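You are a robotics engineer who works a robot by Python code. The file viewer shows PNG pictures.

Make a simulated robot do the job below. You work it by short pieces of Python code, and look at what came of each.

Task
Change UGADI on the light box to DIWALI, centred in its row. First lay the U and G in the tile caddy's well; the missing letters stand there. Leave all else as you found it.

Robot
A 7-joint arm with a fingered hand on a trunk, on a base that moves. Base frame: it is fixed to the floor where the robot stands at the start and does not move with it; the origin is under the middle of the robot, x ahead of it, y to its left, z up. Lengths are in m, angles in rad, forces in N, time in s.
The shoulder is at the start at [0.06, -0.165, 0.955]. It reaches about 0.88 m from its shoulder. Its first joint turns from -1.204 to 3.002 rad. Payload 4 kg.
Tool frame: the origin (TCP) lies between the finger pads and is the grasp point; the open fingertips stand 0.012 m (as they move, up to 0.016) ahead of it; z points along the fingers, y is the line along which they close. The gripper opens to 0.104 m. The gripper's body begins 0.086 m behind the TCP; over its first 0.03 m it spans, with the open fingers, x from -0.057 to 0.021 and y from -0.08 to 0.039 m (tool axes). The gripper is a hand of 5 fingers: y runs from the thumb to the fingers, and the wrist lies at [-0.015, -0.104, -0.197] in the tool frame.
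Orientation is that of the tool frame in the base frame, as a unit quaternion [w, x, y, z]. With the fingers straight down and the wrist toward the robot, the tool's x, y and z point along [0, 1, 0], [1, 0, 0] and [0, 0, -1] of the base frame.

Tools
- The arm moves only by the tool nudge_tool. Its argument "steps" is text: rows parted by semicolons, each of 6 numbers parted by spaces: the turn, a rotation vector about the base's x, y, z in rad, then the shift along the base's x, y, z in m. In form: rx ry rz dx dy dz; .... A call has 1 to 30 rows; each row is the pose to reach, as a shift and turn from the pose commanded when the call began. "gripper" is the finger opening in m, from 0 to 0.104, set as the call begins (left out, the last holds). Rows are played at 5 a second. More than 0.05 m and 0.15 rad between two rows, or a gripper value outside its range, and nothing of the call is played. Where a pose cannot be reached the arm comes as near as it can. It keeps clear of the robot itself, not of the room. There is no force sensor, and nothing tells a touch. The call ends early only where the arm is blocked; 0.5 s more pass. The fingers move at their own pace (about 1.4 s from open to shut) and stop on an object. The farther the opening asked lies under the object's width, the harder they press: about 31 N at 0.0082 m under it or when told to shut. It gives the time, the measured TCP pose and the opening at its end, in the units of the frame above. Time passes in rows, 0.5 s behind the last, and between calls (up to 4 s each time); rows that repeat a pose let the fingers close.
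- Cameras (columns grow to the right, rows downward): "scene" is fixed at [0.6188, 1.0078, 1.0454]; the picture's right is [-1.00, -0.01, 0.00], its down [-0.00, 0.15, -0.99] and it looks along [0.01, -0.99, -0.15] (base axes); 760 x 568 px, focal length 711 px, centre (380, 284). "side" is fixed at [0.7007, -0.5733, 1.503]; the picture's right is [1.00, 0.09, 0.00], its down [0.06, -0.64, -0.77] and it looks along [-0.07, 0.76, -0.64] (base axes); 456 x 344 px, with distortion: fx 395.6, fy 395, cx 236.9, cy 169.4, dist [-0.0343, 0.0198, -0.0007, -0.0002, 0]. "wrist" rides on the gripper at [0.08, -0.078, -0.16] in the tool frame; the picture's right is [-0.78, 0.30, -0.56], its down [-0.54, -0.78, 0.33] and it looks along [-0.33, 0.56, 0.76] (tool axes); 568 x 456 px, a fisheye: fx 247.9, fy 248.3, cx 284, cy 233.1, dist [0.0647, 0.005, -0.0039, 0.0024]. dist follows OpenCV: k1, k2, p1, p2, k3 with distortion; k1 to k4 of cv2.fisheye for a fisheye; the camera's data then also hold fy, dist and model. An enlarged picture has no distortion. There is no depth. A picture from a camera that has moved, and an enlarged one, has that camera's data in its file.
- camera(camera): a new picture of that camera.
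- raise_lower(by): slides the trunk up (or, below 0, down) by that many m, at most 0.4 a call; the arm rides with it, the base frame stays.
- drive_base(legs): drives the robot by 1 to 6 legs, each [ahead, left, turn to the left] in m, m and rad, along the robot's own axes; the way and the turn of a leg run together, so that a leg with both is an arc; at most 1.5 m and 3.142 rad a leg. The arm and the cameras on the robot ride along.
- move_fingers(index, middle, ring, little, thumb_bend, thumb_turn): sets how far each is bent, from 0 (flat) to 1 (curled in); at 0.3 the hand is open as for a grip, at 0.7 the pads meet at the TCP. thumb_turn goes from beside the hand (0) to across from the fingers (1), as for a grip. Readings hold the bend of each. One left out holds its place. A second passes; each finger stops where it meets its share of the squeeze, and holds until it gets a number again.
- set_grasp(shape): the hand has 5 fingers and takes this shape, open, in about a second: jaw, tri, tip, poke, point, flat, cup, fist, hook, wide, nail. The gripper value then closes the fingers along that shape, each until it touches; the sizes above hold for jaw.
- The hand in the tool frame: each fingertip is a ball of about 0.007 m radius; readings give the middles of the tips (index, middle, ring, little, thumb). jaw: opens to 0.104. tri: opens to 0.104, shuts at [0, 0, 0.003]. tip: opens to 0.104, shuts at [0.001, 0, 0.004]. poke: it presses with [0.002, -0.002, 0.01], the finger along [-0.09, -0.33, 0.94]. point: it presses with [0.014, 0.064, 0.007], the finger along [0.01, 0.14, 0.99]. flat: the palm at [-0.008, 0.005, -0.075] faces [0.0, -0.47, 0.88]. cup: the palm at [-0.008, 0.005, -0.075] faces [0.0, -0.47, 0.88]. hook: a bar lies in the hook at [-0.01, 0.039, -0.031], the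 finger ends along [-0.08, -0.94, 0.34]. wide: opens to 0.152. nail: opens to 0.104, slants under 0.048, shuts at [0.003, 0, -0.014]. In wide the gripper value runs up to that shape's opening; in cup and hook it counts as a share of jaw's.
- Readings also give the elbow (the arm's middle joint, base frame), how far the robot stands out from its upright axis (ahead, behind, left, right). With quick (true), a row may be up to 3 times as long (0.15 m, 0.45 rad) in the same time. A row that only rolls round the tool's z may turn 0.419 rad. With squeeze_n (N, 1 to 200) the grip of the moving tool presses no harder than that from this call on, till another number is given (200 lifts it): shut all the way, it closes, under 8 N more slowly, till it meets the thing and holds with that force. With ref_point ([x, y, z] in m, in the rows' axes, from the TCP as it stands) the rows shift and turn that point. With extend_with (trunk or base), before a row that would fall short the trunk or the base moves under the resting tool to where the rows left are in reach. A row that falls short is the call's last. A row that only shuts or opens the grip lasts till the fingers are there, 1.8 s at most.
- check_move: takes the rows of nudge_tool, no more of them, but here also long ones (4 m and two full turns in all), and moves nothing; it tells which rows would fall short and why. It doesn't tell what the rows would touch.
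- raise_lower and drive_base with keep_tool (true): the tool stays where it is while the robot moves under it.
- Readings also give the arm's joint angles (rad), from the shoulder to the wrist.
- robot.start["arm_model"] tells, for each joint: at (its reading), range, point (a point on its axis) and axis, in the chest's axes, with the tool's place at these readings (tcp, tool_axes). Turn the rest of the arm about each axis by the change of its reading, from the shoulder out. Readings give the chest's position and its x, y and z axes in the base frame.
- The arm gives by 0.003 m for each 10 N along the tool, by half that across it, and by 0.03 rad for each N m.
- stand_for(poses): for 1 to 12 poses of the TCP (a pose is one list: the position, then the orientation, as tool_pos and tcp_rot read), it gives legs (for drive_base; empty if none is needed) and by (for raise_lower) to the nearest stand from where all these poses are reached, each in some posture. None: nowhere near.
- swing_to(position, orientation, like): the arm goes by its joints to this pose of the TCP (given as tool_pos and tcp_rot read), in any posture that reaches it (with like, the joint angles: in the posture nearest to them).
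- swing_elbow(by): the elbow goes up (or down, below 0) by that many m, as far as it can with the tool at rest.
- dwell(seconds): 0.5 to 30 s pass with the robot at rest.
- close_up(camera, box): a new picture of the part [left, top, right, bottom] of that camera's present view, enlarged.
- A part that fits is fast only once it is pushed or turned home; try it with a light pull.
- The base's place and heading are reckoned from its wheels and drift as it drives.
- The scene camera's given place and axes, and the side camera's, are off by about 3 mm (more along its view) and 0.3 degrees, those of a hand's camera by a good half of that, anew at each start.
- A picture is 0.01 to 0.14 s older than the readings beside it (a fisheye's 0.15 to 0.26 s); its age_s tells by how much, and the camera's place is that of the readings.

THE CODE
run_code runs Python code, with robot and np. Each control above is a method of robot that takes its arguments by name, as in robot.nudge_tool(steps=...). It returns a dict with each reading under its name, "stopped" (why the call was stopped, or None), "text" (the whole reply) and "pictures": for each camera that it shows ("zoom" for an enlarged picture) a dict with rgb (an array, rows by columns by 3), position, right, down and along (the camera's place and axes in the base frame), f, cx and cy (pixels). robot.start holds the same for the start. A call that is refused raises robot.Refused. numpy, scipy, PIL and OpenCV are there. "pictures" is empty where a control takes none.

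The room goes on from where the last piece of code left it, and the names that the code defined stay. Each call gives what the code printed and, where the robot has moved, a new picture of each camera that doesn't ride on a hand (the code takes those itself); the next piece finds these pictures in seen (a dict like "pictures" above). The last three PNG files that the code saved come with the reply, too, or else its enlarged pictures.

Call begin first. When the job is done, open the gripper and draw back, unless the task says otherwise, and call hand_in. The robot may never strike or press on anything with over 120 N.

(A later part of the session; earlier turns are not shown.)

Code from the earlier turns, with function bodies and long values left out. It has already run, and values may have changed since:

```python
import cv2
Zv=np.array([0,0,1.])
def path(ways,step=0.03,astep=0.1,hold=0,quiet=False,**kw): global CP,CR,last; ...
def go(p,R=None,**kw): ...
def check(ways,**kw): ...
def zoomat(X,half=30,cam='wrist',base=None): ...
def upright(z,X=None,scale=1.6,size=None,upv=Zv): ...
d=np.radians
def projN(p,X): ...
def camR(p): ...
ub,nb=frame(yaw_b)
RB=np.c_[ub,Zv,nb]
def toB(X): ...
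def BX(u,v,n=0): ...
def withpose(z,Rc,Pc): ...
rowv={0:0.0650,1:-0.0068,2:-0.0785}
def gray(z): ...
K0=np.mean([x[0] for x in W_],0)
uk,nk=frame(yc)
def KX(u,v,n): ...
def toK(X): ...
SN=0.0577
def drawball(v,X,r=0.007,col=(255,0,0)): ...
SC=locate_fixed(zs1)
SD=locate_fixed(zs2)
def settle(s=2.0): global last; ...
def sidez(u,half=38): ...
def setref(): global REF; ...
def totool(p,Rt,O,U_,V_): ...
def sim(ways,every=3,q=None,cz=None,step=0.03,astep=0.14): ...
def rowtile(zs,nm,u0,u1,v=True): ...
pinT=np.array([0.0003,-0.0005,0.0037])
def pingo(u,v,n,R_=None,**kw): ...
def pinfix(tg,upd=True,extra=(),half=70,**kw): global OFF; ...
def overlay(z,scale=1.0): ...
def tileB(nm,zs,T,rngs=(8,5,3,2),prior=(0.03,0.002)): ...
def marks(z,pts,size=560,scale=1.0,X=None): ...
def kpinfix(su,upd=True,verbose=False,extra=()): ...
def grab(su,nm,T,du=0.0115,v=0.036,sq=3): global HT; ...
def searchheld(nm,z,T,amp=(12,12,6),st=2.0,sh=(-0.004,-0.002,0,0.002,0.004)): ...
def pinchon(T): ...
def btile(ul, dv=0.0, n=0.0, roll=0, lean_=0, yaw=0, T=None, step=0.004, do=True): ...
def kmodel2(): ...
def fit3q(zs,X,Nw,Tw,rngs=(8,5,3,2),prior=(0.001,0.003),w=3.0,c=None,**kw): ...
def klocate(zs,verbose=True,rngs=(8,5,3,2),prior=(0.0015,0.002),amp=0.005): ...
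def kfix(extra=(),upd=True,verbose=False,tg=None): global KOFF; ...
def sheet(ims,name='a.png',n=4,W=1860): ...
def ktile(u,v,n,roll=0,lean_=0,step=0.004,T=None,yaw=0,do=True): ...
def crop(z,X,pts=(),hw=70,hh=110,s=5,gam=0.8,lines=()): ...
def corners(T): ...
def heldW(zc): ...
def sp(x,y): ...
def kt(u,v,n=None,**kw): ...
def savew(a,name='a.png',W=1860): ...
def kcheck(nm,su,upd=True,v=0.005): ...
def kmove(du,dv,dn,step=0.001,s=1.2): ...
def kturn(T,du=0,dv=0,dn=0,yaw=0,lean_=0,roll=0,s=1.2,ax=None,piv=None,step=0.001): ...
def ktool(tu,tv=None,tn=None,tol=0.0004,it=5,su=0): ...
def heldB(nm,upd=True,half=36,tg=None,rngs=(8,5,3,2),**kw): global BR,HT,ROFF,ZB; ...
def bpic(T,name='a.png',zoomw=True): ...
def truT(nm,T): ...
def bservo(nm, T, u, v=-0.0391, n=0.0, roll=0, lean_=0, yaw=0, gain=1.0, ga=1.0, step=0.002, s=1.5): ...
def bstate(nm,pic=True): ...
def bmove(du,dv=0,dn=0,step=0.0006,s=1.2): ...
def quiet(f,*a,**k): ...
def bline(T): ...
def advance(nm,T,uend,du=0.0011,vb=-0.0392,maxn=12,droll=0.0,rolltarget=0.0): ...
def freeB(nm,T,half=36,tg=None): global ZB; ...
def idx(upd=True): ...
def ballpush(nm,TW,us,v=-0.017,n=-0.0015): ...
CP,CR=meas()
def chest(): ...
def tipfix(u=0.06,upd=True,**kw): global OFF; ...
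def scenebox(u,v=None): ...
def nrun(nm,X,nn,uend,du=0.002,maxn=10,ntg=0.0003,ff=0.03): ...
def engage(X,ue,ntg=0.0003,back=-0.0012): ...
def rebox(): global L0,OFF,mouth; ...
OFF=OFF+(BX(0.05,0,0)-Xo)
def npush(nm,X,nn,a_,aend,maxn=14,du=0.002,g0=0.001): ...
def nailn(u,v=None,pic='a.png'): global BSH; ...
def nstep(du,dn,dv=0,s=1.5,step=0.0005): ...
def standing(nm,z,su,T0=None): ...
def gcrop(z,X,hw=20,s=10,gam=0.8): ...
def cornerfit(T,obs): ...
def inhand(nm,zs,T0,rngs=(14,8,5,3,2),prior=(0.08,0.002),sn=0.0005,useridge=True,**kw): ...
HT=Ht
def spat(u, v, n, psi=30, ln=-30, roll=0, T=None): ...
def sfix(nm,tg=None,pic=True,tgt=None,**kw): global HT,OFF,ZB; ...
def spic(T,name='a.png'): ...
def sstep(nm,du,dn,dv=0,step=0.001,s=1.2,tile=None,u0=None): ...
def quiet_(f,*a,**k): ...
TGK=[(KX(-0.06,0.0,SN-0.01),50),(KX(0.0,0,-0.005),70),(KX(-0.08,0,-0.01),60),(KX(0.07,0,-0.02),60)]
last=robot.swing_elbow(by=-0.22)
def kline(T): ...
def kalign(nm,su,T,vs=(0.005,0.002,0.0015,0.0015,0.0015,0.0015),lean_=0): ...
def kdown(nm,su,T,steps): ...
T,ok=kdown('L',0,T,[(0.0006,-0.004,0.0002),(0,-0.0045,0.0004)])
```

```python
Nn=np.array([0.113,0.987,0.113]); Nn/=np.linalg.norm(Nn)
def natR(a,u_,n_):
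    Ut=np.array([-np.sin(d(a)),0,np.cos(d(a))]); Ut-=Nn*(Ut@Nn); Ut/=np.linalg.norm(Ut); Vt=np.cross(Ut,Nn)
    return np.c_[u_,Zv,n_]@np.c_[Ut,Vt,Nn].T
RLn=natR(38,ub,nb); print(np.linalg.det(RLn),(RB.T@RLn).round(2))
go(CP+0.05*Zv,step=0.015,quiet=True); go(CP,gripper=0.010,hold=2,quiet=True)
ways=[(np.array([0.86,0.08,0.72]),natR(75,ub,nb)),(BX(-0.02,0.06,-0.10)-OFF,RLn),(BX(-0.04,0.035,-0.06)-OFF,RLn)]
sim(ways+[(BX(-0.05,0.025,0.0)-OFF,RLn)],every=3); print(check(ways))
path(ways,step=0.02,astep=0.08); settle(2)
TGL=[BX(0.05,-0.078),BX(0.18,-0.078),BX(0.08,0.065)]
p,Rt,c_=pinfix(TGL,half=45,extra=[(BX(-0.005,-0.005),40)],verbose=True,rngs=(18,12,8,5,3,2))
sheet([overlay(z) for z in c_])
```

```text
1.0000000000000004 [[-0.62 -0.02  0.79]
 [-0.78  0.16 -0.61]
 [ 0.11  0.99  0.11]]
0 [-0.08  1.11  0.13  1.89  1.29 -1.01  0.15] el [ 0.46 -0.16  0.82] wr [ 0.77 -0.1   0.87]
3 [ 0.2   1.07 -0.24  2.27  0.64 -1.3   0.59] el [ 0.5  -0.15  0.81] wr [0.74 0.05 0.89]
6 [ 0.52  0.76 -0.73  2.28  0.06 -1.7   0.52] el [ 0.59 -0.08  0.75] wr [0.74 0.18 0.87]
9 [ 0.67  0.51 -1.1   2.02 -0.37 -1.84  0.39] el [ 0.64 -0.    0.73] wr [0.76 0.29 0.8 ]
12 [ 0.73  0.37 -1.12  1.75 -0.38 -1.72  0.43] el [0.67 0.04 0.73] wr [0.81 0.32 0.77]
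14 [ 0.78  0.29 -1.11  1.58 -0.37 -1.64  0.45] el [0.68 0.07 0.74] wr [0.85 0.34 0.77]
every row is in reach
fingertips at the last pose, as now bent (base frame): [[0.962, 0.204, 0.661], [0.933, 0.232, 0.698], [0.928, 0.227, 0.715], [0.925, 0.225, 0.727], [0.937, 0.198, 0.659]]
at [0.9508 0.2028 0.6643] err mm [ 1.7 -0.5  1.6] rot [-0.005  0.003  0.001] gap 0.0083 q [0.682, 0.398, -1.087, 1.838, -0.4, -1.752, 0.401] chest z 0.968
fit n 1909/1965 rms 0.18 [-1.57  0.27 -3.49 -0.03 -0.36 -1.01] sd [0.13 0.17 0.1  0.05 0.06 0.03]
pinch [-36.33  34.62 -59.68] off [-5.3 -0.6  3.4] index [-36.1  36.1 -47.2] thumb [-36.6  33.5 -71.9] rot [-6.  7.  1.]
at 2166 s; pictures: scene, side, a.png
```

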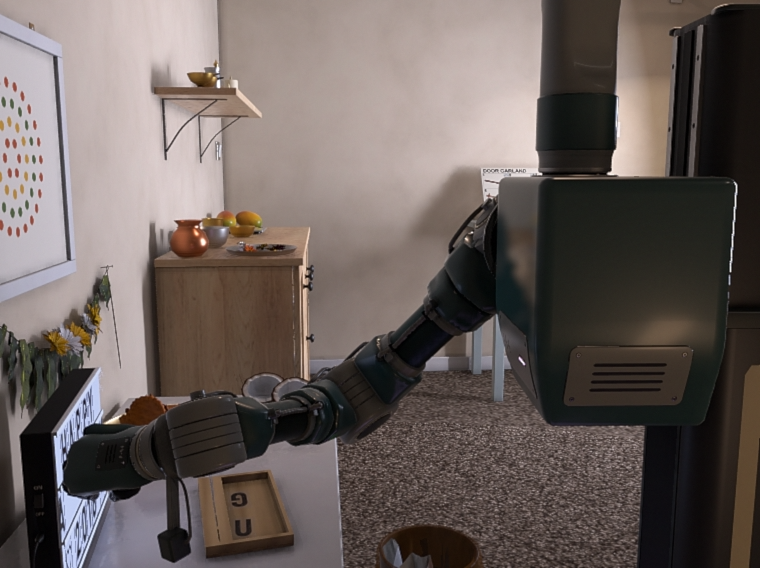

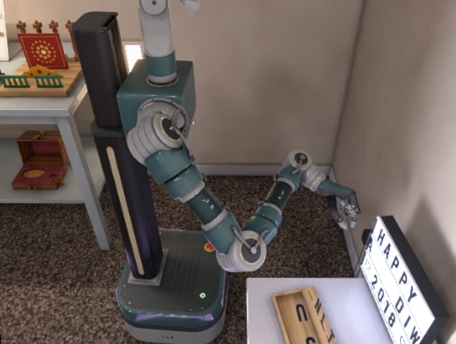

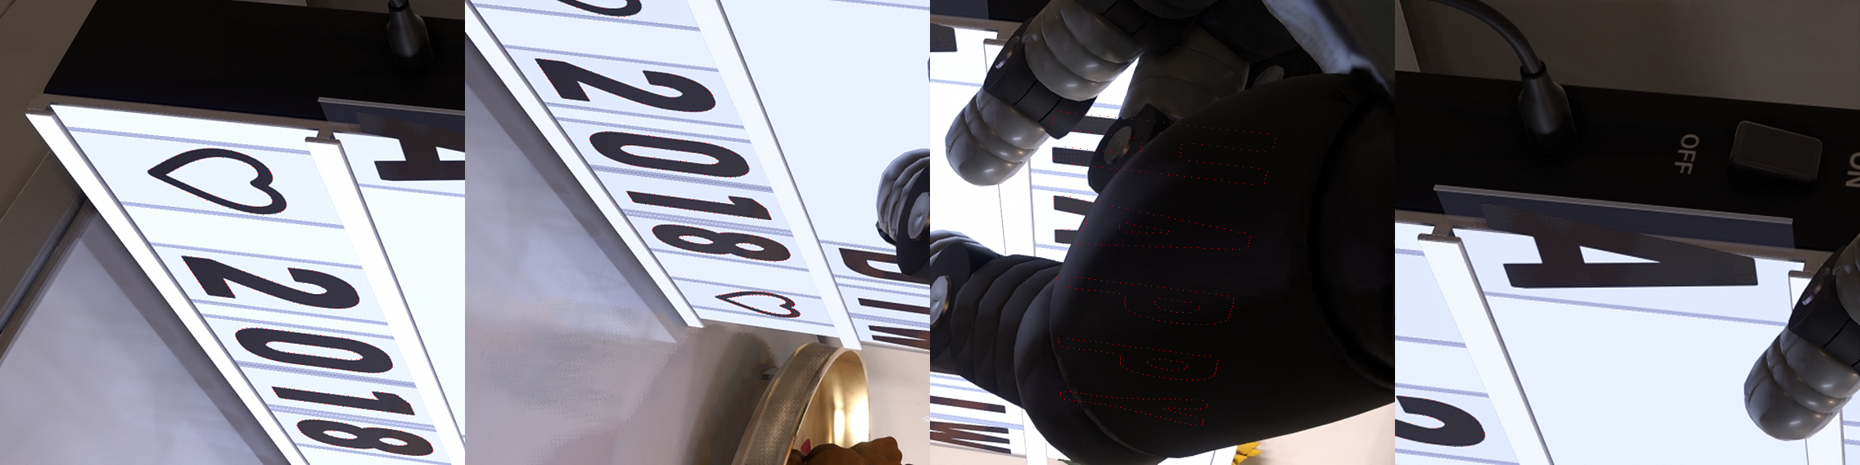

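```python
a_=rowtile([sidez(0.002,half=25)],'A',-0.004,0.01); a2=rowtile(c_[3:],'A',-0.004,0.01)
EX=[(BX(-0.008,-0.005),36)]
pingo(-0.05,0.025,0.0,step=0.01); settle(1.5); p,Rt,c_=pinfix(TGL,half=45,extra=EX)
for tg in [(-0.028,0.009,0.0004),(-0.0145,0.002,0.0004)]:
    pingo(*tg,step=0.004); settle(1.5); p,Rt,c_=pinfix(TGL,half=45,extra=EX)
TA=(BX(a_,rowv[1],0.0003),ub,Zv)
sheet([marks(c_[3],corners(TA),size=700,scale=1.3,X=BX(-0.01,-0.005)),marks(sidez(0.0,half=20),corners(TA),size=700,scale=1.6,X=BX(-0.01,0.0))])
```

```text
A c [ 3.11 -6.86  0.26] roll 0.05 yaw -0.05 lean 0.01 114 114
A c [ 3.5  -7.05  0.44] roll -0.05 yaw 0.10 lean 0.11 118 121
pinch [-52.4   25.53  -1.03] off [-7.7 -0.   2.4] index [-52.2  27.   11.4] thumb [-52.7  24.4 -13.2] rot [-6.  7.  1.]
fit n 2671/2711 rms 0.27 [ 0.22 -0.85 -3.61 -0.34  0.74  0.47] sd [0.09 0.05 0.04 0.01 0.02 0.01]
pinch [-26.37   7.85   0.68] off [-6.1 -1.2  2.7] index [-26.1   9.3  13.1] thumb [-26.6   6.7 -11.5] rot [-6.  7.  1.]
pinch [-14.83   2.25   0.03] off [-6.4 -0.9  2.3] index [-14.6   3.7  12.5] thumb [-15.1   1.1 -12.1] rot [-6.  7.  1.]
at 2176 s; pictures: scene, side, a.png
```

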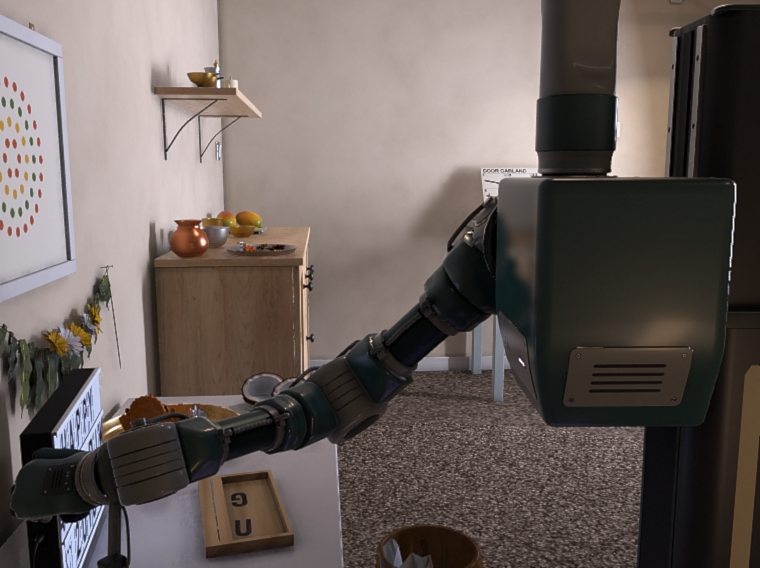

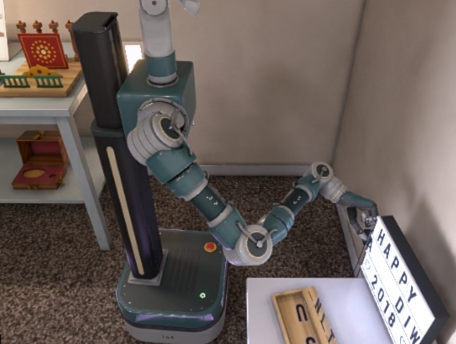

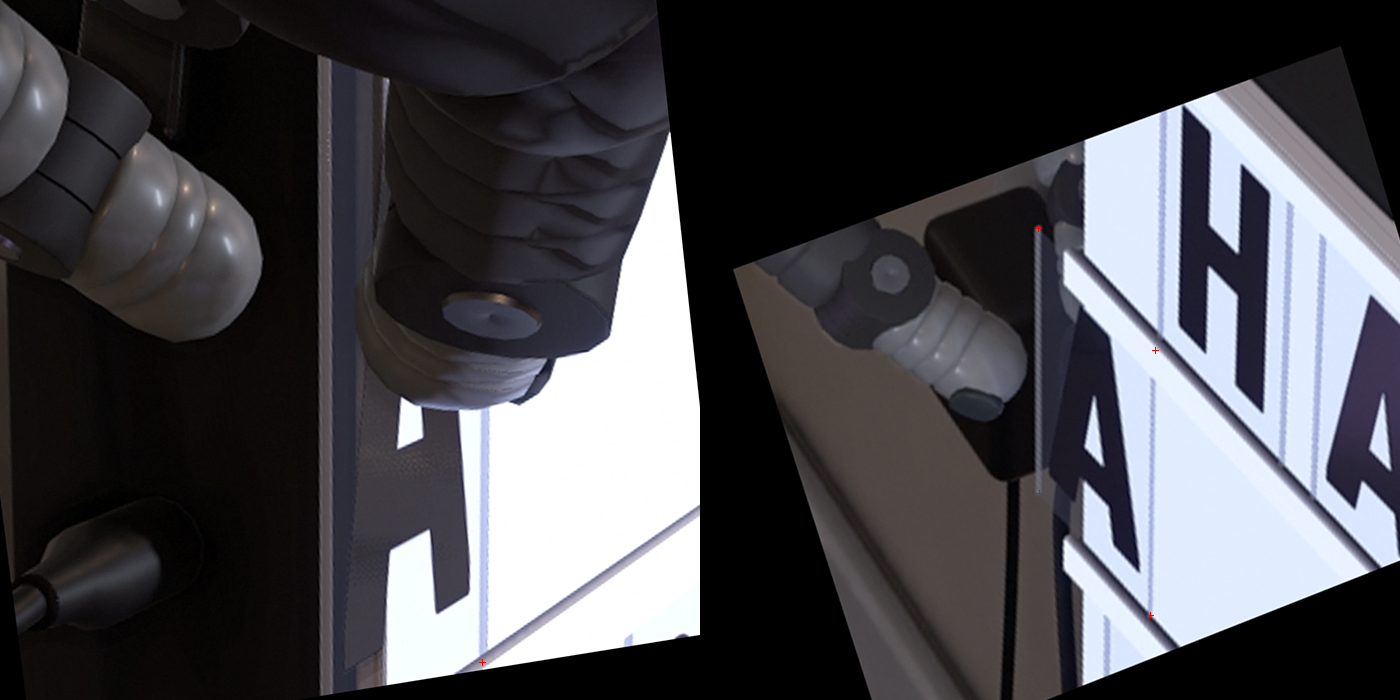

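```python
go(CP,gripper=0.006,hold=3,quiet=True,squeeze_n=3); settle(1)
for k,tu in enumerate((-0.0112,-0.0096,-0.0094,-0.0094)):
    x=toB(p+Rt@pinT)
    if k>0 and x[0]>-0.0099: break
    bmove((tu-x[0])*(1 if k==0 else 0.7),0.5*(0.0015-x[1]),0.5*(0.0003-x[2]),step=0.001,s=1.5); p,Rt,c_=quiet(pinfix,TGL,half=45,extra=EX); f=np.array(last['fingertips']); print((toB(p+Rt@pinT)*1e3).round(2),[(toB(p+Rt@f[i])*1e3).round(1) for i in (0,4)])
ims=[marks(c_[3],corners(TA),size=620,scale=1.2,X=BX(-0.01,-0.005)),marks(sidez(0.0,half=20),corners(TA),size=620,scale=1.6,X=BX(-0.01,0.0))]
go(CP,gripper=0.0,hold=6,quiet=True,squeeze_n=3); settle(1.5); print(last['finger_gap'],last['fingertips'][0],last['fingertips'][4])
p,Rt,c_=pinfix(TGL,half=45,extra=EX,upd=False); TB=tileB('A',[c_[3],sidez(0.0,half=20)],TA); HT=totool(p,Rt,*TB); pinchon(HT)
ims+=[marks(c_[3],corners(TB),size=620,scale=1.2,X=BX(-0.01,-0.005)),marks(sidez(0.0,half=20),corners(TB),size=620,scale=1.6,X=BX(-0.01,0.0))]; sheet(ims,n=2)
```

```text
[-12.21   2.28   0.46] [array([-13.5,   2.4,   6.5]), array([-13. ,   2.1,  -8.5])]
    fit n 2513/2558 rms 0.29 [ 0.71 -0.97 -4.24  0.03  0.09  0.42] sd [0.1  0.06 0.04 0.01 0.02 0.01]
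[-10.3    1.47  -0.34] [array([-11.6,   2.4,   5.7]), array([-12.6,   1.3,  -7.7])]
[-9.69  1.83  0.02] [array([-11.2,   2.5,   6.5]), array([-12. ,   1.7,  -7.3])]
0.0069 [0.0014, 0.006, 0.0029] [0.0011, -0.0077, 0.0011]
pinch [-9.69  1.82 -0.  ] off [-7.4 -0.6  1.9] index [-11.2   2.4   6.4] thumb [-12.    1.7  -7.3] rot [-6.  8.  1.]
A c [ 6.16 -6.93  0.01] roll -0.04 yaw -2.93 lean 0.08 176 184 0.21
  contacts on tile [array([-17.6,   9.4,   5.5]), array([-17.8,   8.6,  -8.3])]
at 2188 s; pictures: scene, side, a.png
```

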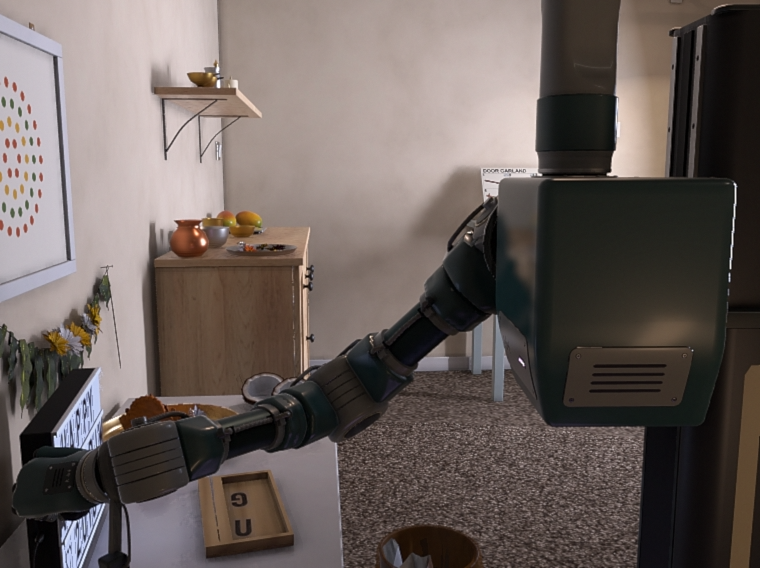

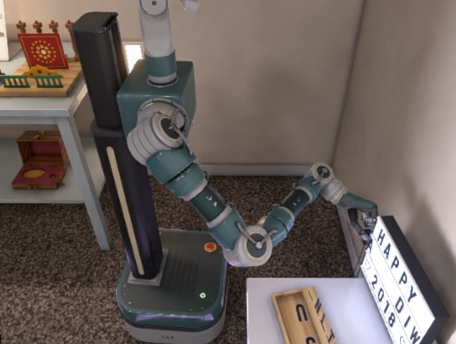

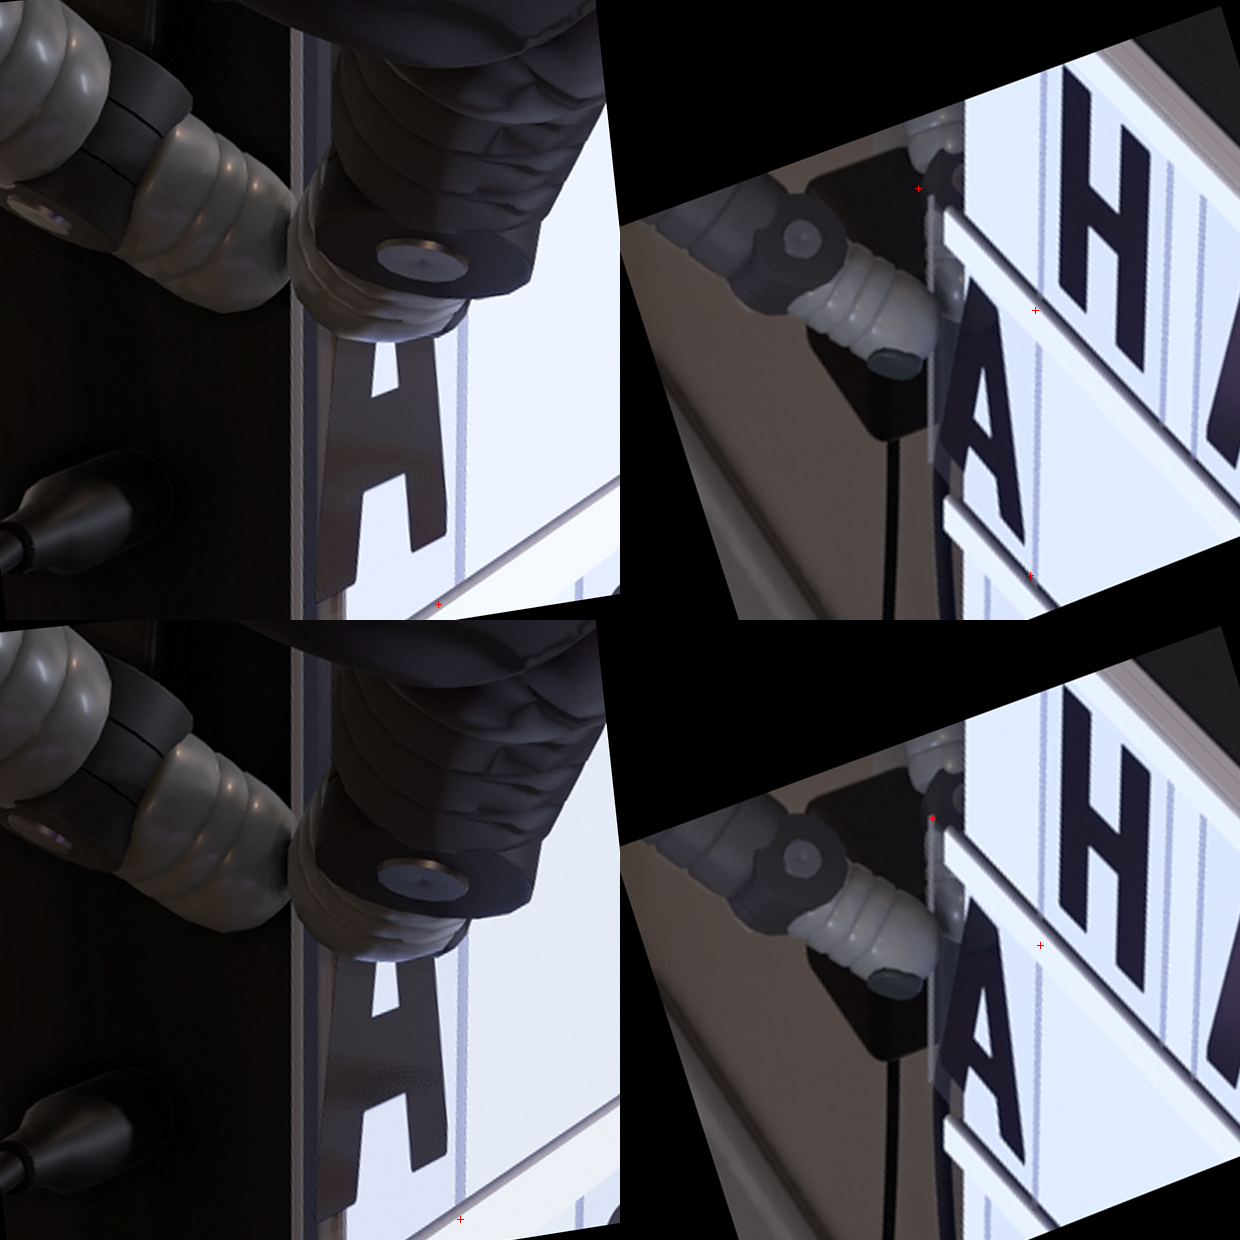

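```python
for k in range(4):
    rem=toB(TB[0])[0]-0.0022
    if rem<0.0007: break
    bmove(-min(0.0016,rem*0.7),0,-0.0002 if k==0 else 0,step=0.0008,s=1.3); p,Rt,c_=quiet(pinfix,TGL,half=45,extra=EX); TB=tileB('A',[c_[3],sidez(0.0,half=20)],(TB[0]-0.001*ub,TB[1],TB[2])); HT=totool(p,Rt,*TB); pinchon(HT); print((toB(p+Rt@pinT)*1e3).round(2),last['finger_gap'])
sheet([marks(c_[3],corners(TB),size=620,scale=1.2,X=BX(-0.01,-0.005)),marks(sidez(0.0,half=20),corners(TB),size=620,scale=1.6,X=BX(-0.01,0.0))],n=2)
```

```text
fit n 2505/2557 rms 0.25 [ 0.16 -2.42 -3.77 -0.81  0.12  1.55] sd [0.1  0.06 0.04 0.01 0.02 0.01]
A c [ 5.08 -6.88  0.01] roll 0.68 yaw -2.91 lean 0.06 203 205 0.24
  contacts on tile [array([-17.9,   9.1,   5.4]), array([-18.1,   8.3,  -8.4])]
[-11.13   1.34  -0.15] 0.0069
A c [ 4.87 -6.84  0.1 ] roll 1.10 yaw -2.99 lean 0.12 201 203 0.3
  contacts on tile [array([-18.7,   9.5,   6. ]), array([-17.5,   9. ,  -9.5])]
[-12.16   1.63   0.63] 0.0068
    fit n 2555/2593 rms 0.25 [-0.02 -0.26 -3.61  0.07 -0.1   0.8 ] sd [0.09 0.06 0.04 0.01 0.02 0.01]
A c [ 4.94 -6.84  0.09] roll 1.00 yaw -2.93 lean 0.09 198 203 0.29
  contacts on tile [array([-20.2,   9.8,   5.8]), array([-19.1,   9.4,  -9.7])]
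[-13.59   2.     0.44] 0.0068
A c [ 5.02 -6.83  0.08] roll 0.96 yaw -2.91 lean 0.12 190 200 0.29
  contacts on tile [array([-21.9,   9.5,   6.3]), array([-20.1,   9.4,  -8.3])]
[-15.22   1.69   1.09] 0.0068
at 2198 s; pictures: scene, side, a.png
```

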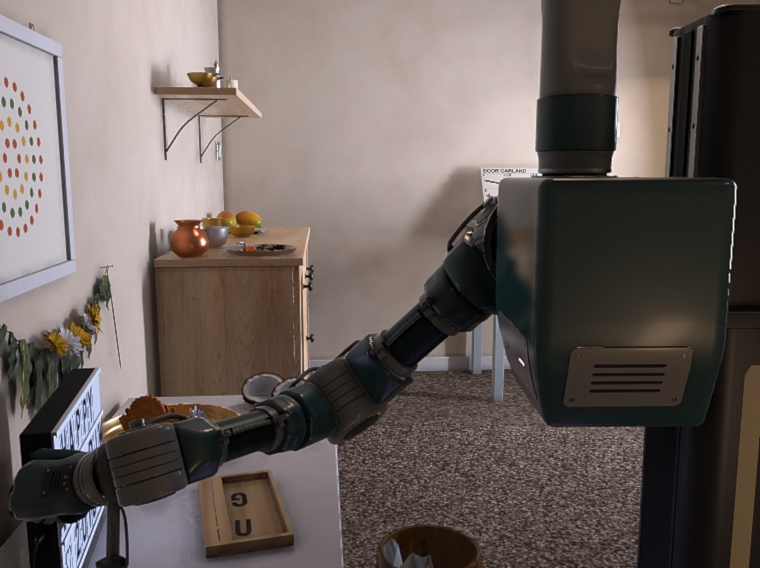

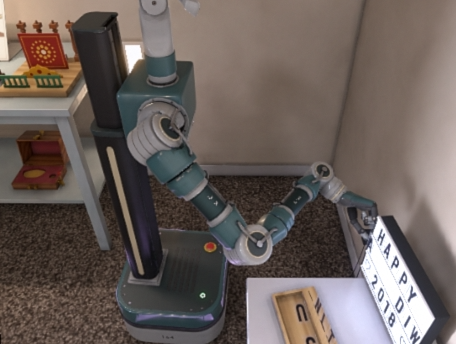

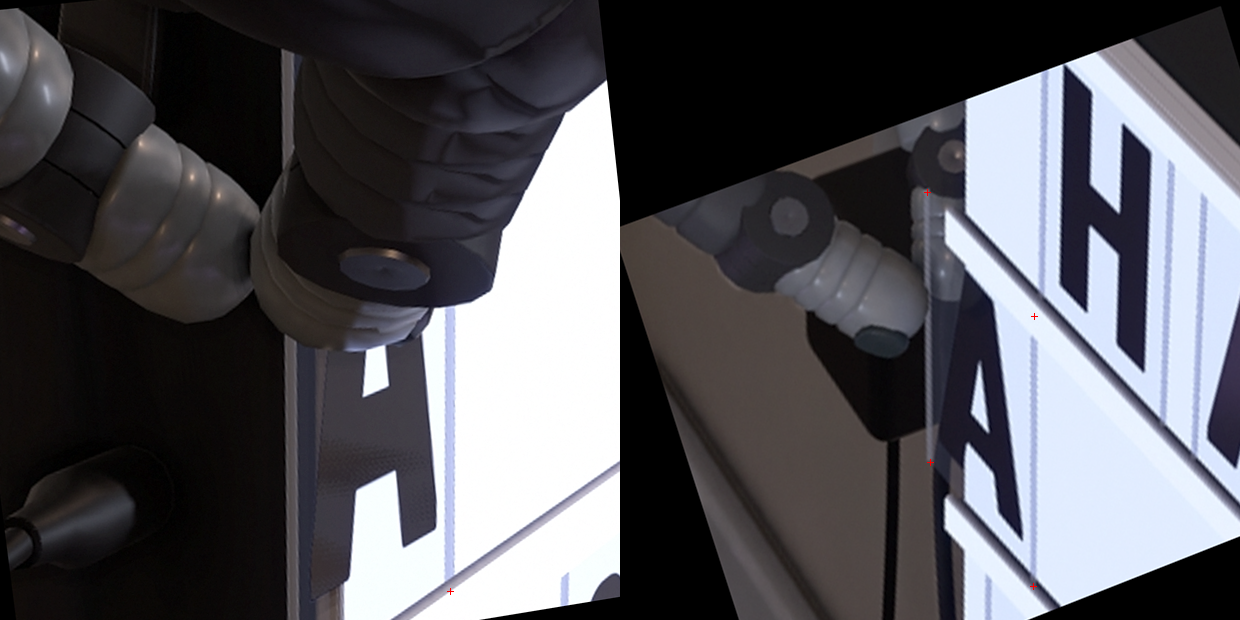

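```python
go(CP,gripper=0.010,hold=5,quiet=True,squeeze_n=3); settle(2); print(last['finger_gap'],last['fingertips'][0],last['fingertips'][4])
p,Rt,c_=pinfix(TGL,half=45,extra=EX); TB=tileB('A',[c_[3],sidez(0.0,half=20)],TB); tileB('A',[sidez(0.0,half=20)],TB,prior=(0.02,0.0005))
s=sidez(0.0,half=20)
sheet([marks(c_[3],corners(TB),size=620,scale=1.2,X=BX(-0.01,-0.005)),marks(s,corners(TB)+[BX(-0.0011,v,-0.0024) for v in (0.0225,0.031,-0.0377,-0.046)],size=620,scale=1.6,X=BX(-0.01,0.0))],n=2)
```

```text
0.0097 [0.0012, 0.0123, 0.0042] [0.0001, -0.012, 0.0033]
pinch [-15.3    1.67   1.08] off [-6.6 -0.8  3.2] index [-15.8   2.6  13.9] thumb [-15.2   0.3 -10.3] rot [-5.  9.  1.]
A c [ 5.87 -7.    0.03] roll -0.04 yaw -2.81 lean 0.03 164 188 0.27
A c [ 5.68 -6.74  0.13] roll 0.08 yaw -2.86 lean 0.05 131 131 0.14
at 2203 s; pictures: scene, side, a.png
```

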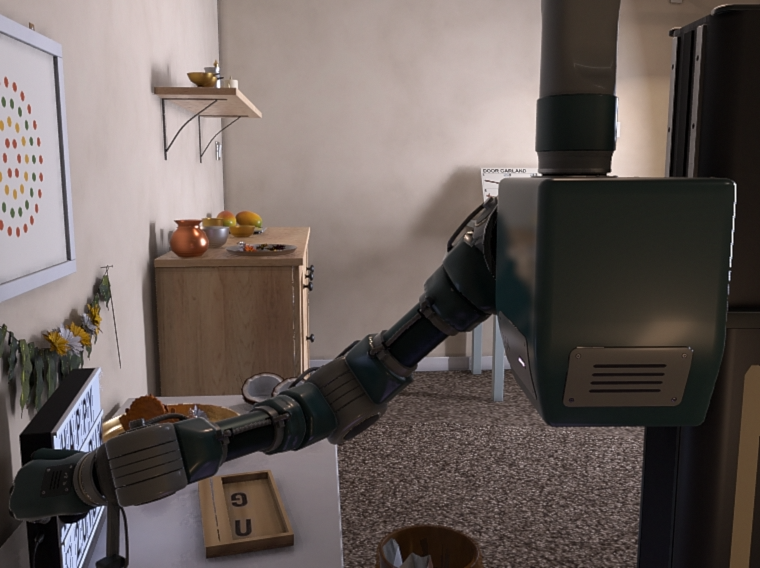

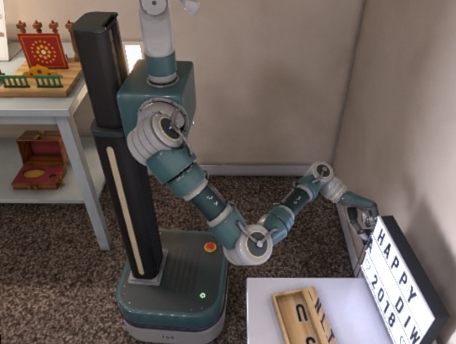

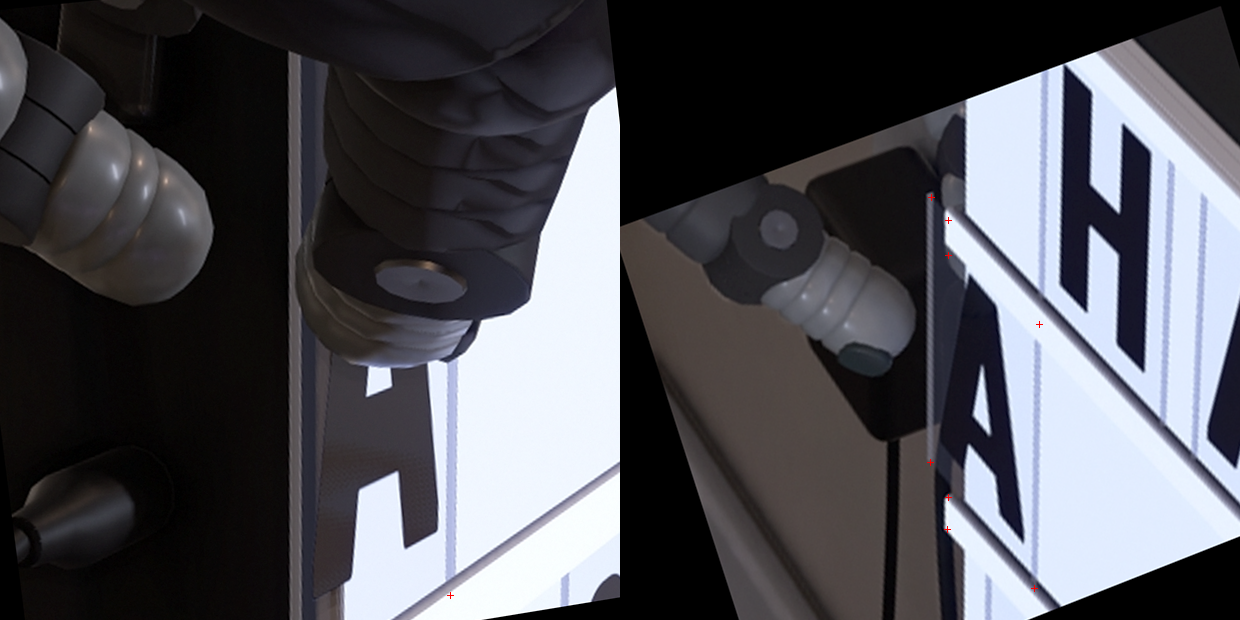

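```python
for k,tu in enumerate((-0.0105,-0.0088,-0.0086,-0.0086)):
    x=toB(p+Rt@pinT)
    if k>0 and x[0]>-0.0091: break
    bmove((tu-x[0])*(1 if k==0 else 0.65),(1 if k==0 else 0.5)*(-0.002-x[1]),0.6*(0.0004-x[2]),step=0.001,s=1.5); p,Rt,c_=quiet(pinfix,TGL,half=45,extra=EX); f=np.array(last['fingertips']); print((toB(p+Rt@pinT)*1e3).round(2),[(toB(p+Rt@f[i])*1e3).round(1) for i in (0,4)])
TB=tileB('A',[c_[3],sidez(0.0,half=20)],TB)
ims=[marks(c_[3],corners(TB),size=620,scale=1.2,X=BX(-0.01,-0.005)),marks(sidez(0.0,half=20),corners(TB),size=620,scale=1.6,X=BX(-0.01,0.0))]
go(CP,gripper=0.0,hold=8,quiet=True,squeeze_n=3); settle(1.5); print(last['finger_gap'],last['fingertips'][0],last['fingertips'][4])
p,Rt,c_=pinfix(TGL,half=45,extra=EX,upd=False); TB=tileB('A',[c_[3],sidez(0.0,half=20)],TB); HT=totool(p,Rt,*TB); pinchon(HT)
ims+=[marks(c_[3],corners(TB),size=620,scale=1.2,X=BX(-0.01,-0.005)),marks(sidez(0.0,half=20),corners(TB),size=620,scale=1.6,X=BX(-0.01,0.0))]; sheet(ims,n=2)
```

```text
[-10.71  -1.7   -0.1 ] [array([-11.2,  -0.7,  12.7]), array([-10.6,  -3.1, -11.5])]
[-10.62  -2.09   0.52] [array([-11.1,  -1.1,  13.3]), array([-10.5,  -3.4, -10.9])]
    fit n 2443/2542 rms 0.27 [-0.97  0.76 -6.64  1.28 -2.13 -0.02] sd [0.1  0.06 0.05 0.01 0.02 0.01]
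[-10.79  -1.85  -0.39] [array([-12.5,   0.4,   9.8]), array([-10.6,  -3.2, -11.8])]
    fit n 2472/2529 rms 0.28 [ 0.72 -0.54 -5.33 -0.71 -1.15  0.64] sd [0.1  0.06 0.05 0.01 0.02 0.01]
[-10.28  -3.05  -0.27] [array([-11.6,  -2.1,  11.8]), array([-10.1,  -4.4, -11.7])]
A c [ 7.75 -7.53  0.86] roll 0.14 yaw -3.09 lean 0.02 167 197 0.26
0.0002 [0.0019, 0.0053, 0.0042] [0.0001, -0.0071, 0.0033]
fit n 2429/2588 rms 0.26 [-1.38  0.78 -5.26 -0.91 -0.69 -0.71] sd [0.09 0.06 0.04 0.01 0.02 0.01]
pinch [-10.67  -2.65  -0.27] off [-10.3  -1.6   1.5] index [-11.4  -3.3   5.7] thumb [-10.7  -3.3  -6.9] rot [-5. 10.  1.]
A c [ 8.09 -7.33  1.13] roll -0.97 yaw -3.25 lean -0.22 192 200 0.24
  contacts on tile [array([-19.8,   3.7,   3.4]), array([-18.3,   3.8,  -9. ])]
at 2217 s; pictures: scene, side, a.png
```

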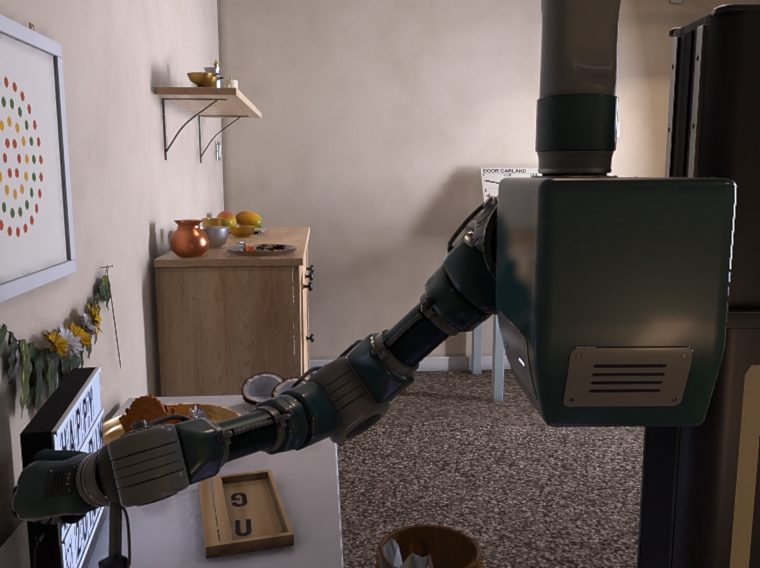

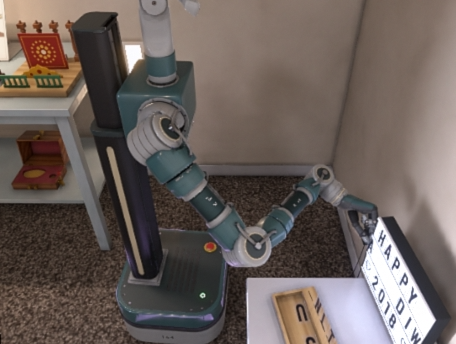

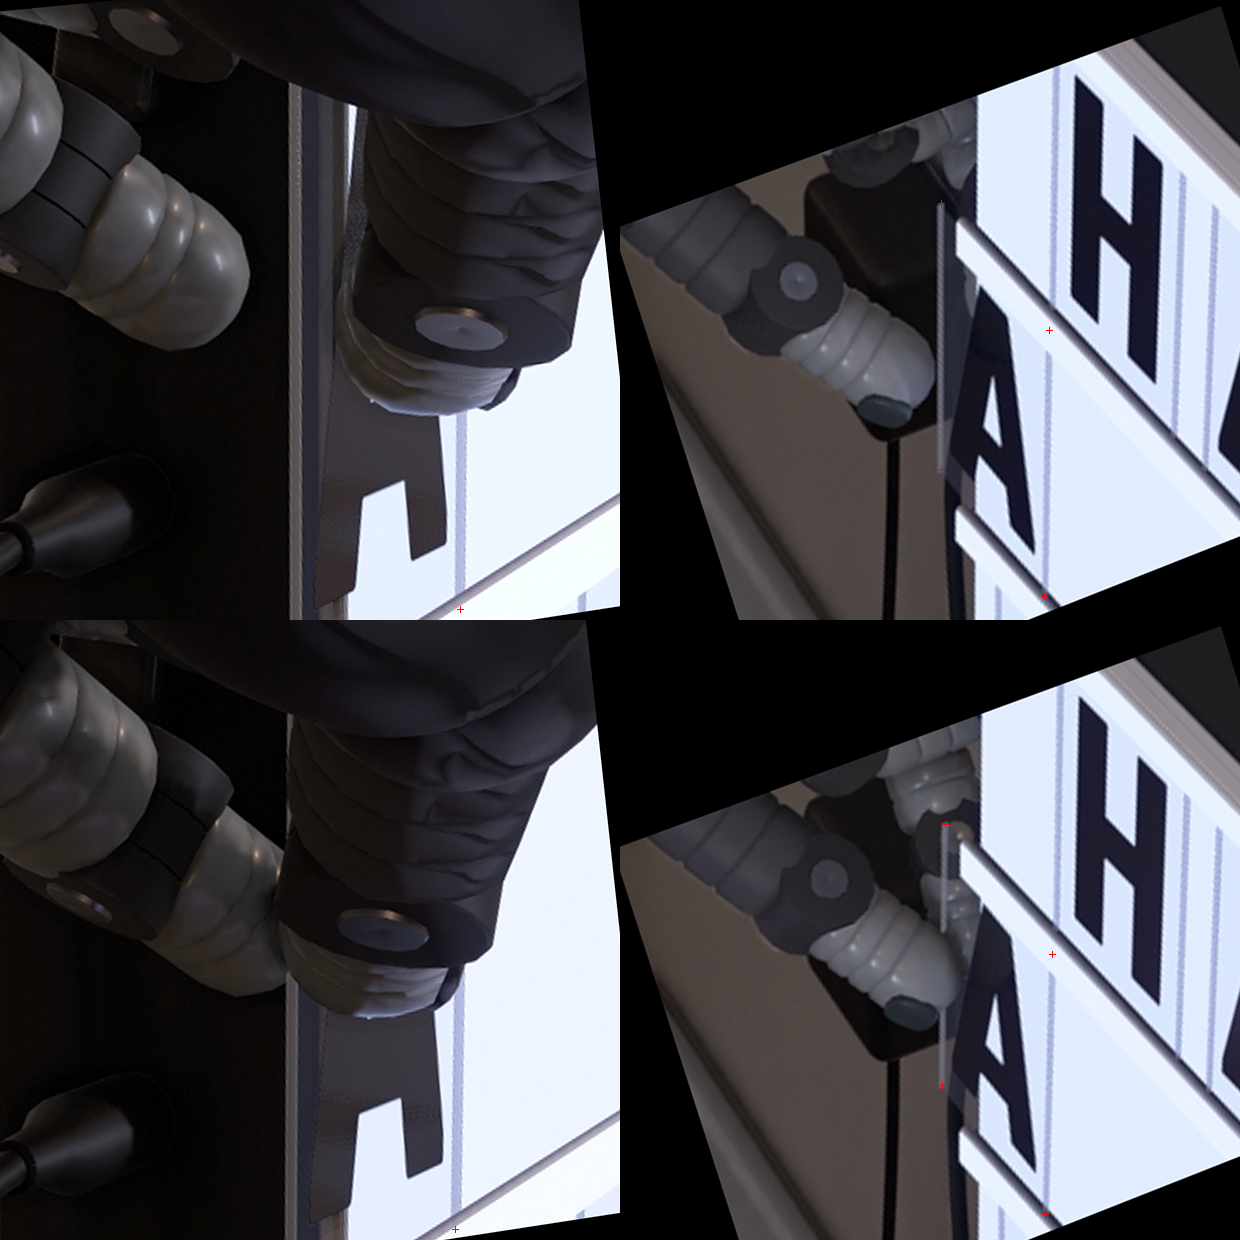

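```python
def sidebox(u=0.02,half=32):
    s=withpose(zoomat(BX(u+0.015,0.005,0),half=half,cam='side'),*SD); s2=withpose(zoomat(BX(0.1,0.05,0),half=38,cam='side'),*SD); s3=withpose(zoomat(BX(0.1,-0.07,0),half=38,cam='side'),*SD)
    best_=None; X_,N_=REF[0][::3],REF[1][::3]
    for a in np.arange(-0.002,0.0081,0.0007):
        for b_ in np.arange(-0.003,0.0041,0.0007):
            Xs=X_+a*ub+b_*nb; sc_=0
            for z in (s,s2,s3):
                g=gray(z);H,W=g.shape; A=projN(z,Xs+0.001*N_).astype(int);B=projN(z,Xs-0.001*N_).astype(int)
                ok=(A.min(1)>=0)&(B.min(1)>=0)&(A[:,0]<W)&(B[:,0]<W)&(A[:,1]<H)&(B[:,1]<H); sc_+=(g[A[ok,1],A[ok,0]]-g[B[ok,1],B[ok,0]]).sum()
            if best_ is None or sc_>best_[0]: best_=(sc_,a*ub+b_*nb)
    zs=[withpose(z,camR(z),z['position']-best_[1]) for z in (s,s2,s3)]
    Rm,t,info=fit3q(zs,*REF,prior=(0.004,0.0005),rngs=(5,3,2),mincon=40,ratio=0.75,w=2)
    X=BX(0,0,0); print('  side: box shift',((Rm@X+t-X+best_[1])@RB*1e3).round(2),info['n'],info['of'])
    return withpose(zs[0],Rm.T@camR(s),Rm.T@(zs[0]['position']-t))
def Acheck(TB,du=0):
    s=sidebox(); p,Rt,c_=quiet(pinfix,TGL,half=45,extra=EX)
    TB=tileB('A',[s],(TB[0]+du*ub,TB[1],TB[2]),prior=(0.02,0.001)); print('  pinch',(toB(p+Rt@pinT)*1e3).round(2),last['finger_gap'],'off',(OFF@RB*1e3).round(1)); return TB,s,p,Rt,c_
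TB,s,p,Rt,c_=Acheck((BX(0.0058,rowv[1],0.0001),TB[1],TB[2]))
for k in range(2):
    bmove(-0.0016,0,0,step=0.0008,s=1.3); TB,s,p,Rt,c_=Acheck(TB,-0.001)
f=np.array(last['fingertips']); tp=[p+Rt@f[4]]
v_=upright(s,BX(-0.008,0,0),scale=3.0,size=(700,700)); im=(255*(v_['rgb']/255.)**0.7).astype(np.uint8).copy(); drawball(v_,tp[0]) if False else None
q=projN(v_,np.array(tp))[0]; r_=0.0071*v_['f']/((tp[0]-v_['position'])@v_['along']); cv2.circle(im,(int(q[0]),int(q[1])),int(r_),(255,0,0),1)
sheet([im,marks(c_[3],corners(TB),size=700,scale=1.3,X=BX(-0.01,-0.005))])
```

```text
side: box shift [ 2.98 -0.94  1.25] 3032 3034
    fit n 2430/2588 rms 0.26 [-1.4   0.77 -5.26 -0.91 -0.69 -0.71] sd [0.09 0.06 0.04 0.01 0.02 0.01]
A c [ 5.32 -6.21 -0.19] roll -0.48 yaw -2.79 lean 0.03 141 143 0.13
  pinch [-10.66  -2.65  -0.27] 0.0002 off [-10.7  -1.2   1.5]
  side: box shift [ 2.98 -0.94  1.26] 3034 3035
    fit n 2445/2613 rms 0.27 [-0.2   0.29 -7.17 -1.09  1.61  0.41] sd [0.09 0.06 0.04 0.01 0.02 0.01]
A c [ 3.99 -5.93 -0.36] roll 2.01 yaw -2.89 lean 0.18 142 149 0.14
  pinch [-12.2   -3.27  -0.45] 0.0002 off [-10.7  -1.8   1.3]
  side: box shift [ 2.71 -1.19  2.01] 3032 3036
A c [ 3.19 -5.84 -0.34] roll 0.89 yaw -3.13 lean 0.15 140 140 0.15
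  pinch [-13.33  -2.91  -0.15] 0.0002 off [-10.2  -1.5   1.6]
at 2221 s; pictures: scene, side, a.png
```

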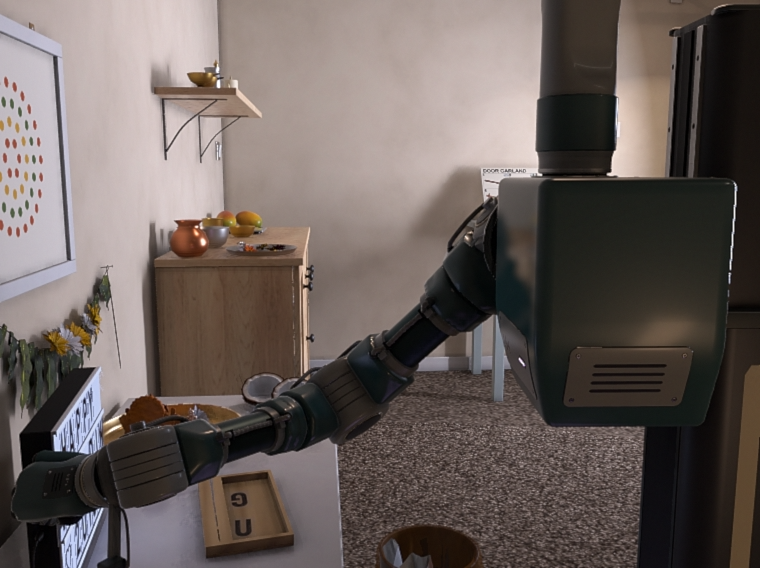

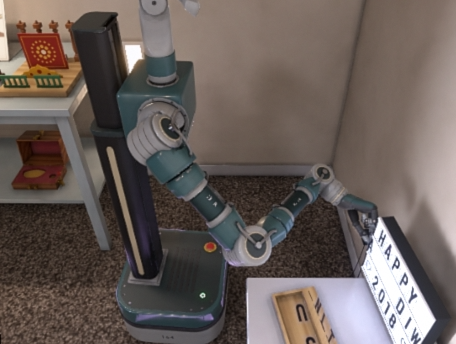

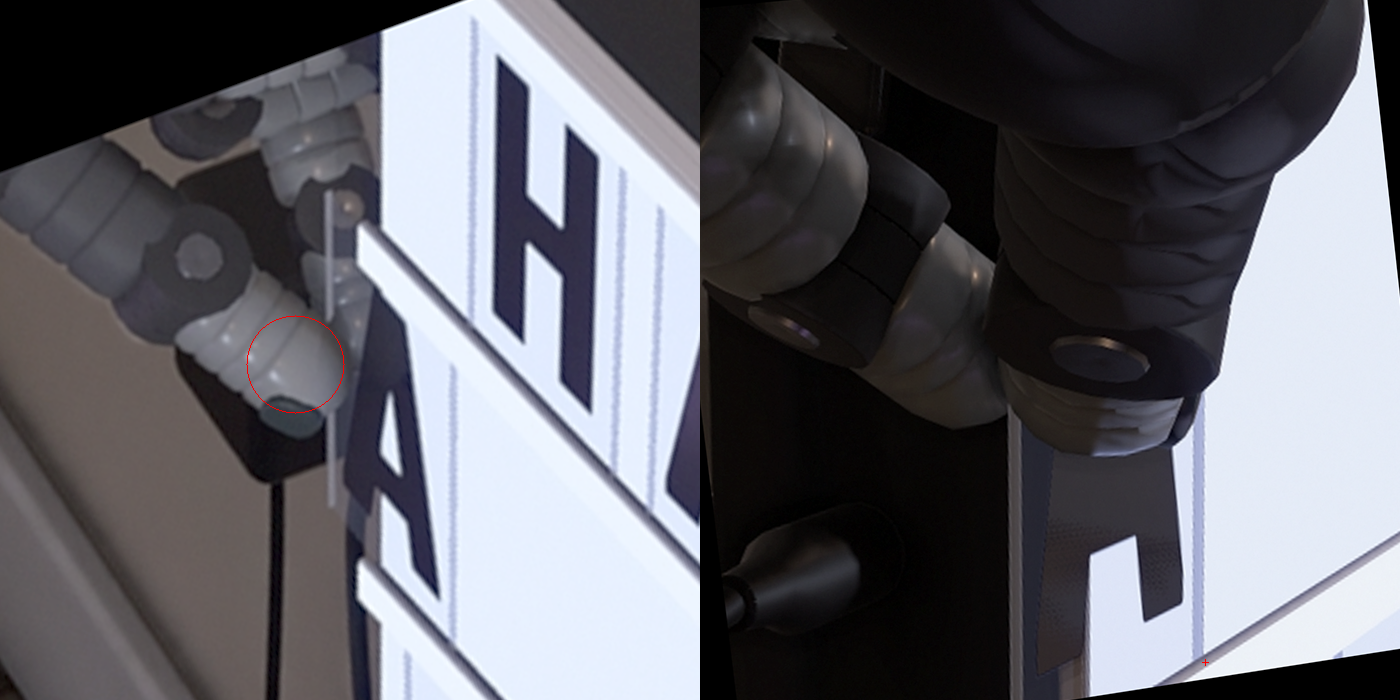

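```python
bmove(-0.0011,0.0002,-0.0004,step=0.0006,s=1.3); TB,s,p,Rt,c_=Acheck(TB,-0.001)
if toB(TB[0])[0]>0.0012:
    go(CP,gripper=0.010,hold=5,quiet=True,squeeze_n=3); settle(2); TB,s,p,Rt,c_=Acheck(TB)
    for k in range(4):
        x=toB(p+Rt@pinT)
        if x[0]>-0.0123: break
        bmove(min(0.0012,(-0.0117-x[0])*0.7),0.4*(-0.0025-x[1]),0.5*(0.0002-x[2]),step=0.0006,s=1.5); TB,s,p,Rt,c_=Acheck(TB)
def Apic():
    f=np.array(last['fingertips']); tp=[p+Rt@f[4]+0.0022*ub]
    v_=upright(s,BX(-0.008,0,0),scale=3.0,size=(700,700)); im=(255*(v_['rgb']/255.)**0.7).astype(np.uint8).copy()
    q=projN(v_,np.array(tp))[0]; r_=0.0071*v_['f']/((tp[0]-v_['position'])@v_['along']); cv2.circle(im,(int(q[0]),int(q[1])),int(r_),(255,0,0),1)
    sheet([im,marks(c_[3],corners(TB),size=700,scale=1.3,X=BX(-0.01,-0.005))])
Apic()
```

```text
side: box shift [ 2.71 -1.19  2.  ] 3031 3035
A c [ 1.36 -5.63 -0.17] roll 2.28 yaw -1.31 lean 0.37 130 143 0.22
  pinch [-15.32  -3.14  -1.4 ] 0.0002 off [-11.1  -1.9   0.8]
  side: box shift [ 2.69 -1.23  2.02] 3035 3038
    fit n 2441/2555 rms 0.27 [-0.99  1.43 -8.43 -1.51 -0.48 -0.35] sd [0.1  0.06 0.05 0.01 0.02 0.01]
A c [ 2.81 -6.24 -0.93] roll 0.24 yaw 3.01 lean 0.02 122 134 0.16
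  pinch [-15.32  -3.18  -1.47] 0.0102 off [-11.1  -2.    0.7]
  side: box shift [ 2.72 -1.19  2.  ] 3032 3036
A c [ 2.85 -6.25 -0.94] roll 0.13 yaw 3.06 lean 0.02 113 125 0.16
  pinch [-13.27  -3.14  -0.53] 0.0102 off [-10.2  -2.2   0.8]
  side: box shift [ 2.71 -1.19  2.  ] 3033 3036
A c [ 2.85 -6.24 -0.94] roll 0.14 yaw 3.06 lean 0.02 113 125 0.16
  pinch [-12.46  -1.85   0.08] 0.0102 off [-10.5  -1.1   1.1]
  side: box shift [ 2.71 -1.19  2.  ] 3032 3036
    fit n 2463/2583 rms 0.27 [ 0.11  0.27 -9.38 -0.94 -0.88 -0.48] sd [0.1  0.06 0.05 0.01 0.02 0.01]
A c [ 2.85 -6.24 -0.94] roll 0.14 yaw 3.07 lean 0.02 113 125 0.16
  pinch [-12.71  -1.76  -0.08] 0.0102 off [-11.3  -0.8   0.9]
  side: box shift [ 2.72 -1.19  2.  ] 3032 3036
    fit n 2447/2556 rms 0.28 [-0.19  1.05 -8.65 -0.27 -0.23 -0.38] sd [0.1  0.06 0.05 0.01 0.02 0.01]
A c [ 2.86 -6.24 -0.95] roll 0.13 yaw 3.06 lean 0.01 113 125 0.16
  pinch [-11.57  -3.19  -0.81] 0.0102 off [-10.9  -1.9  -0. ]
at 2235 s; pictures: scene, side, a.png
```

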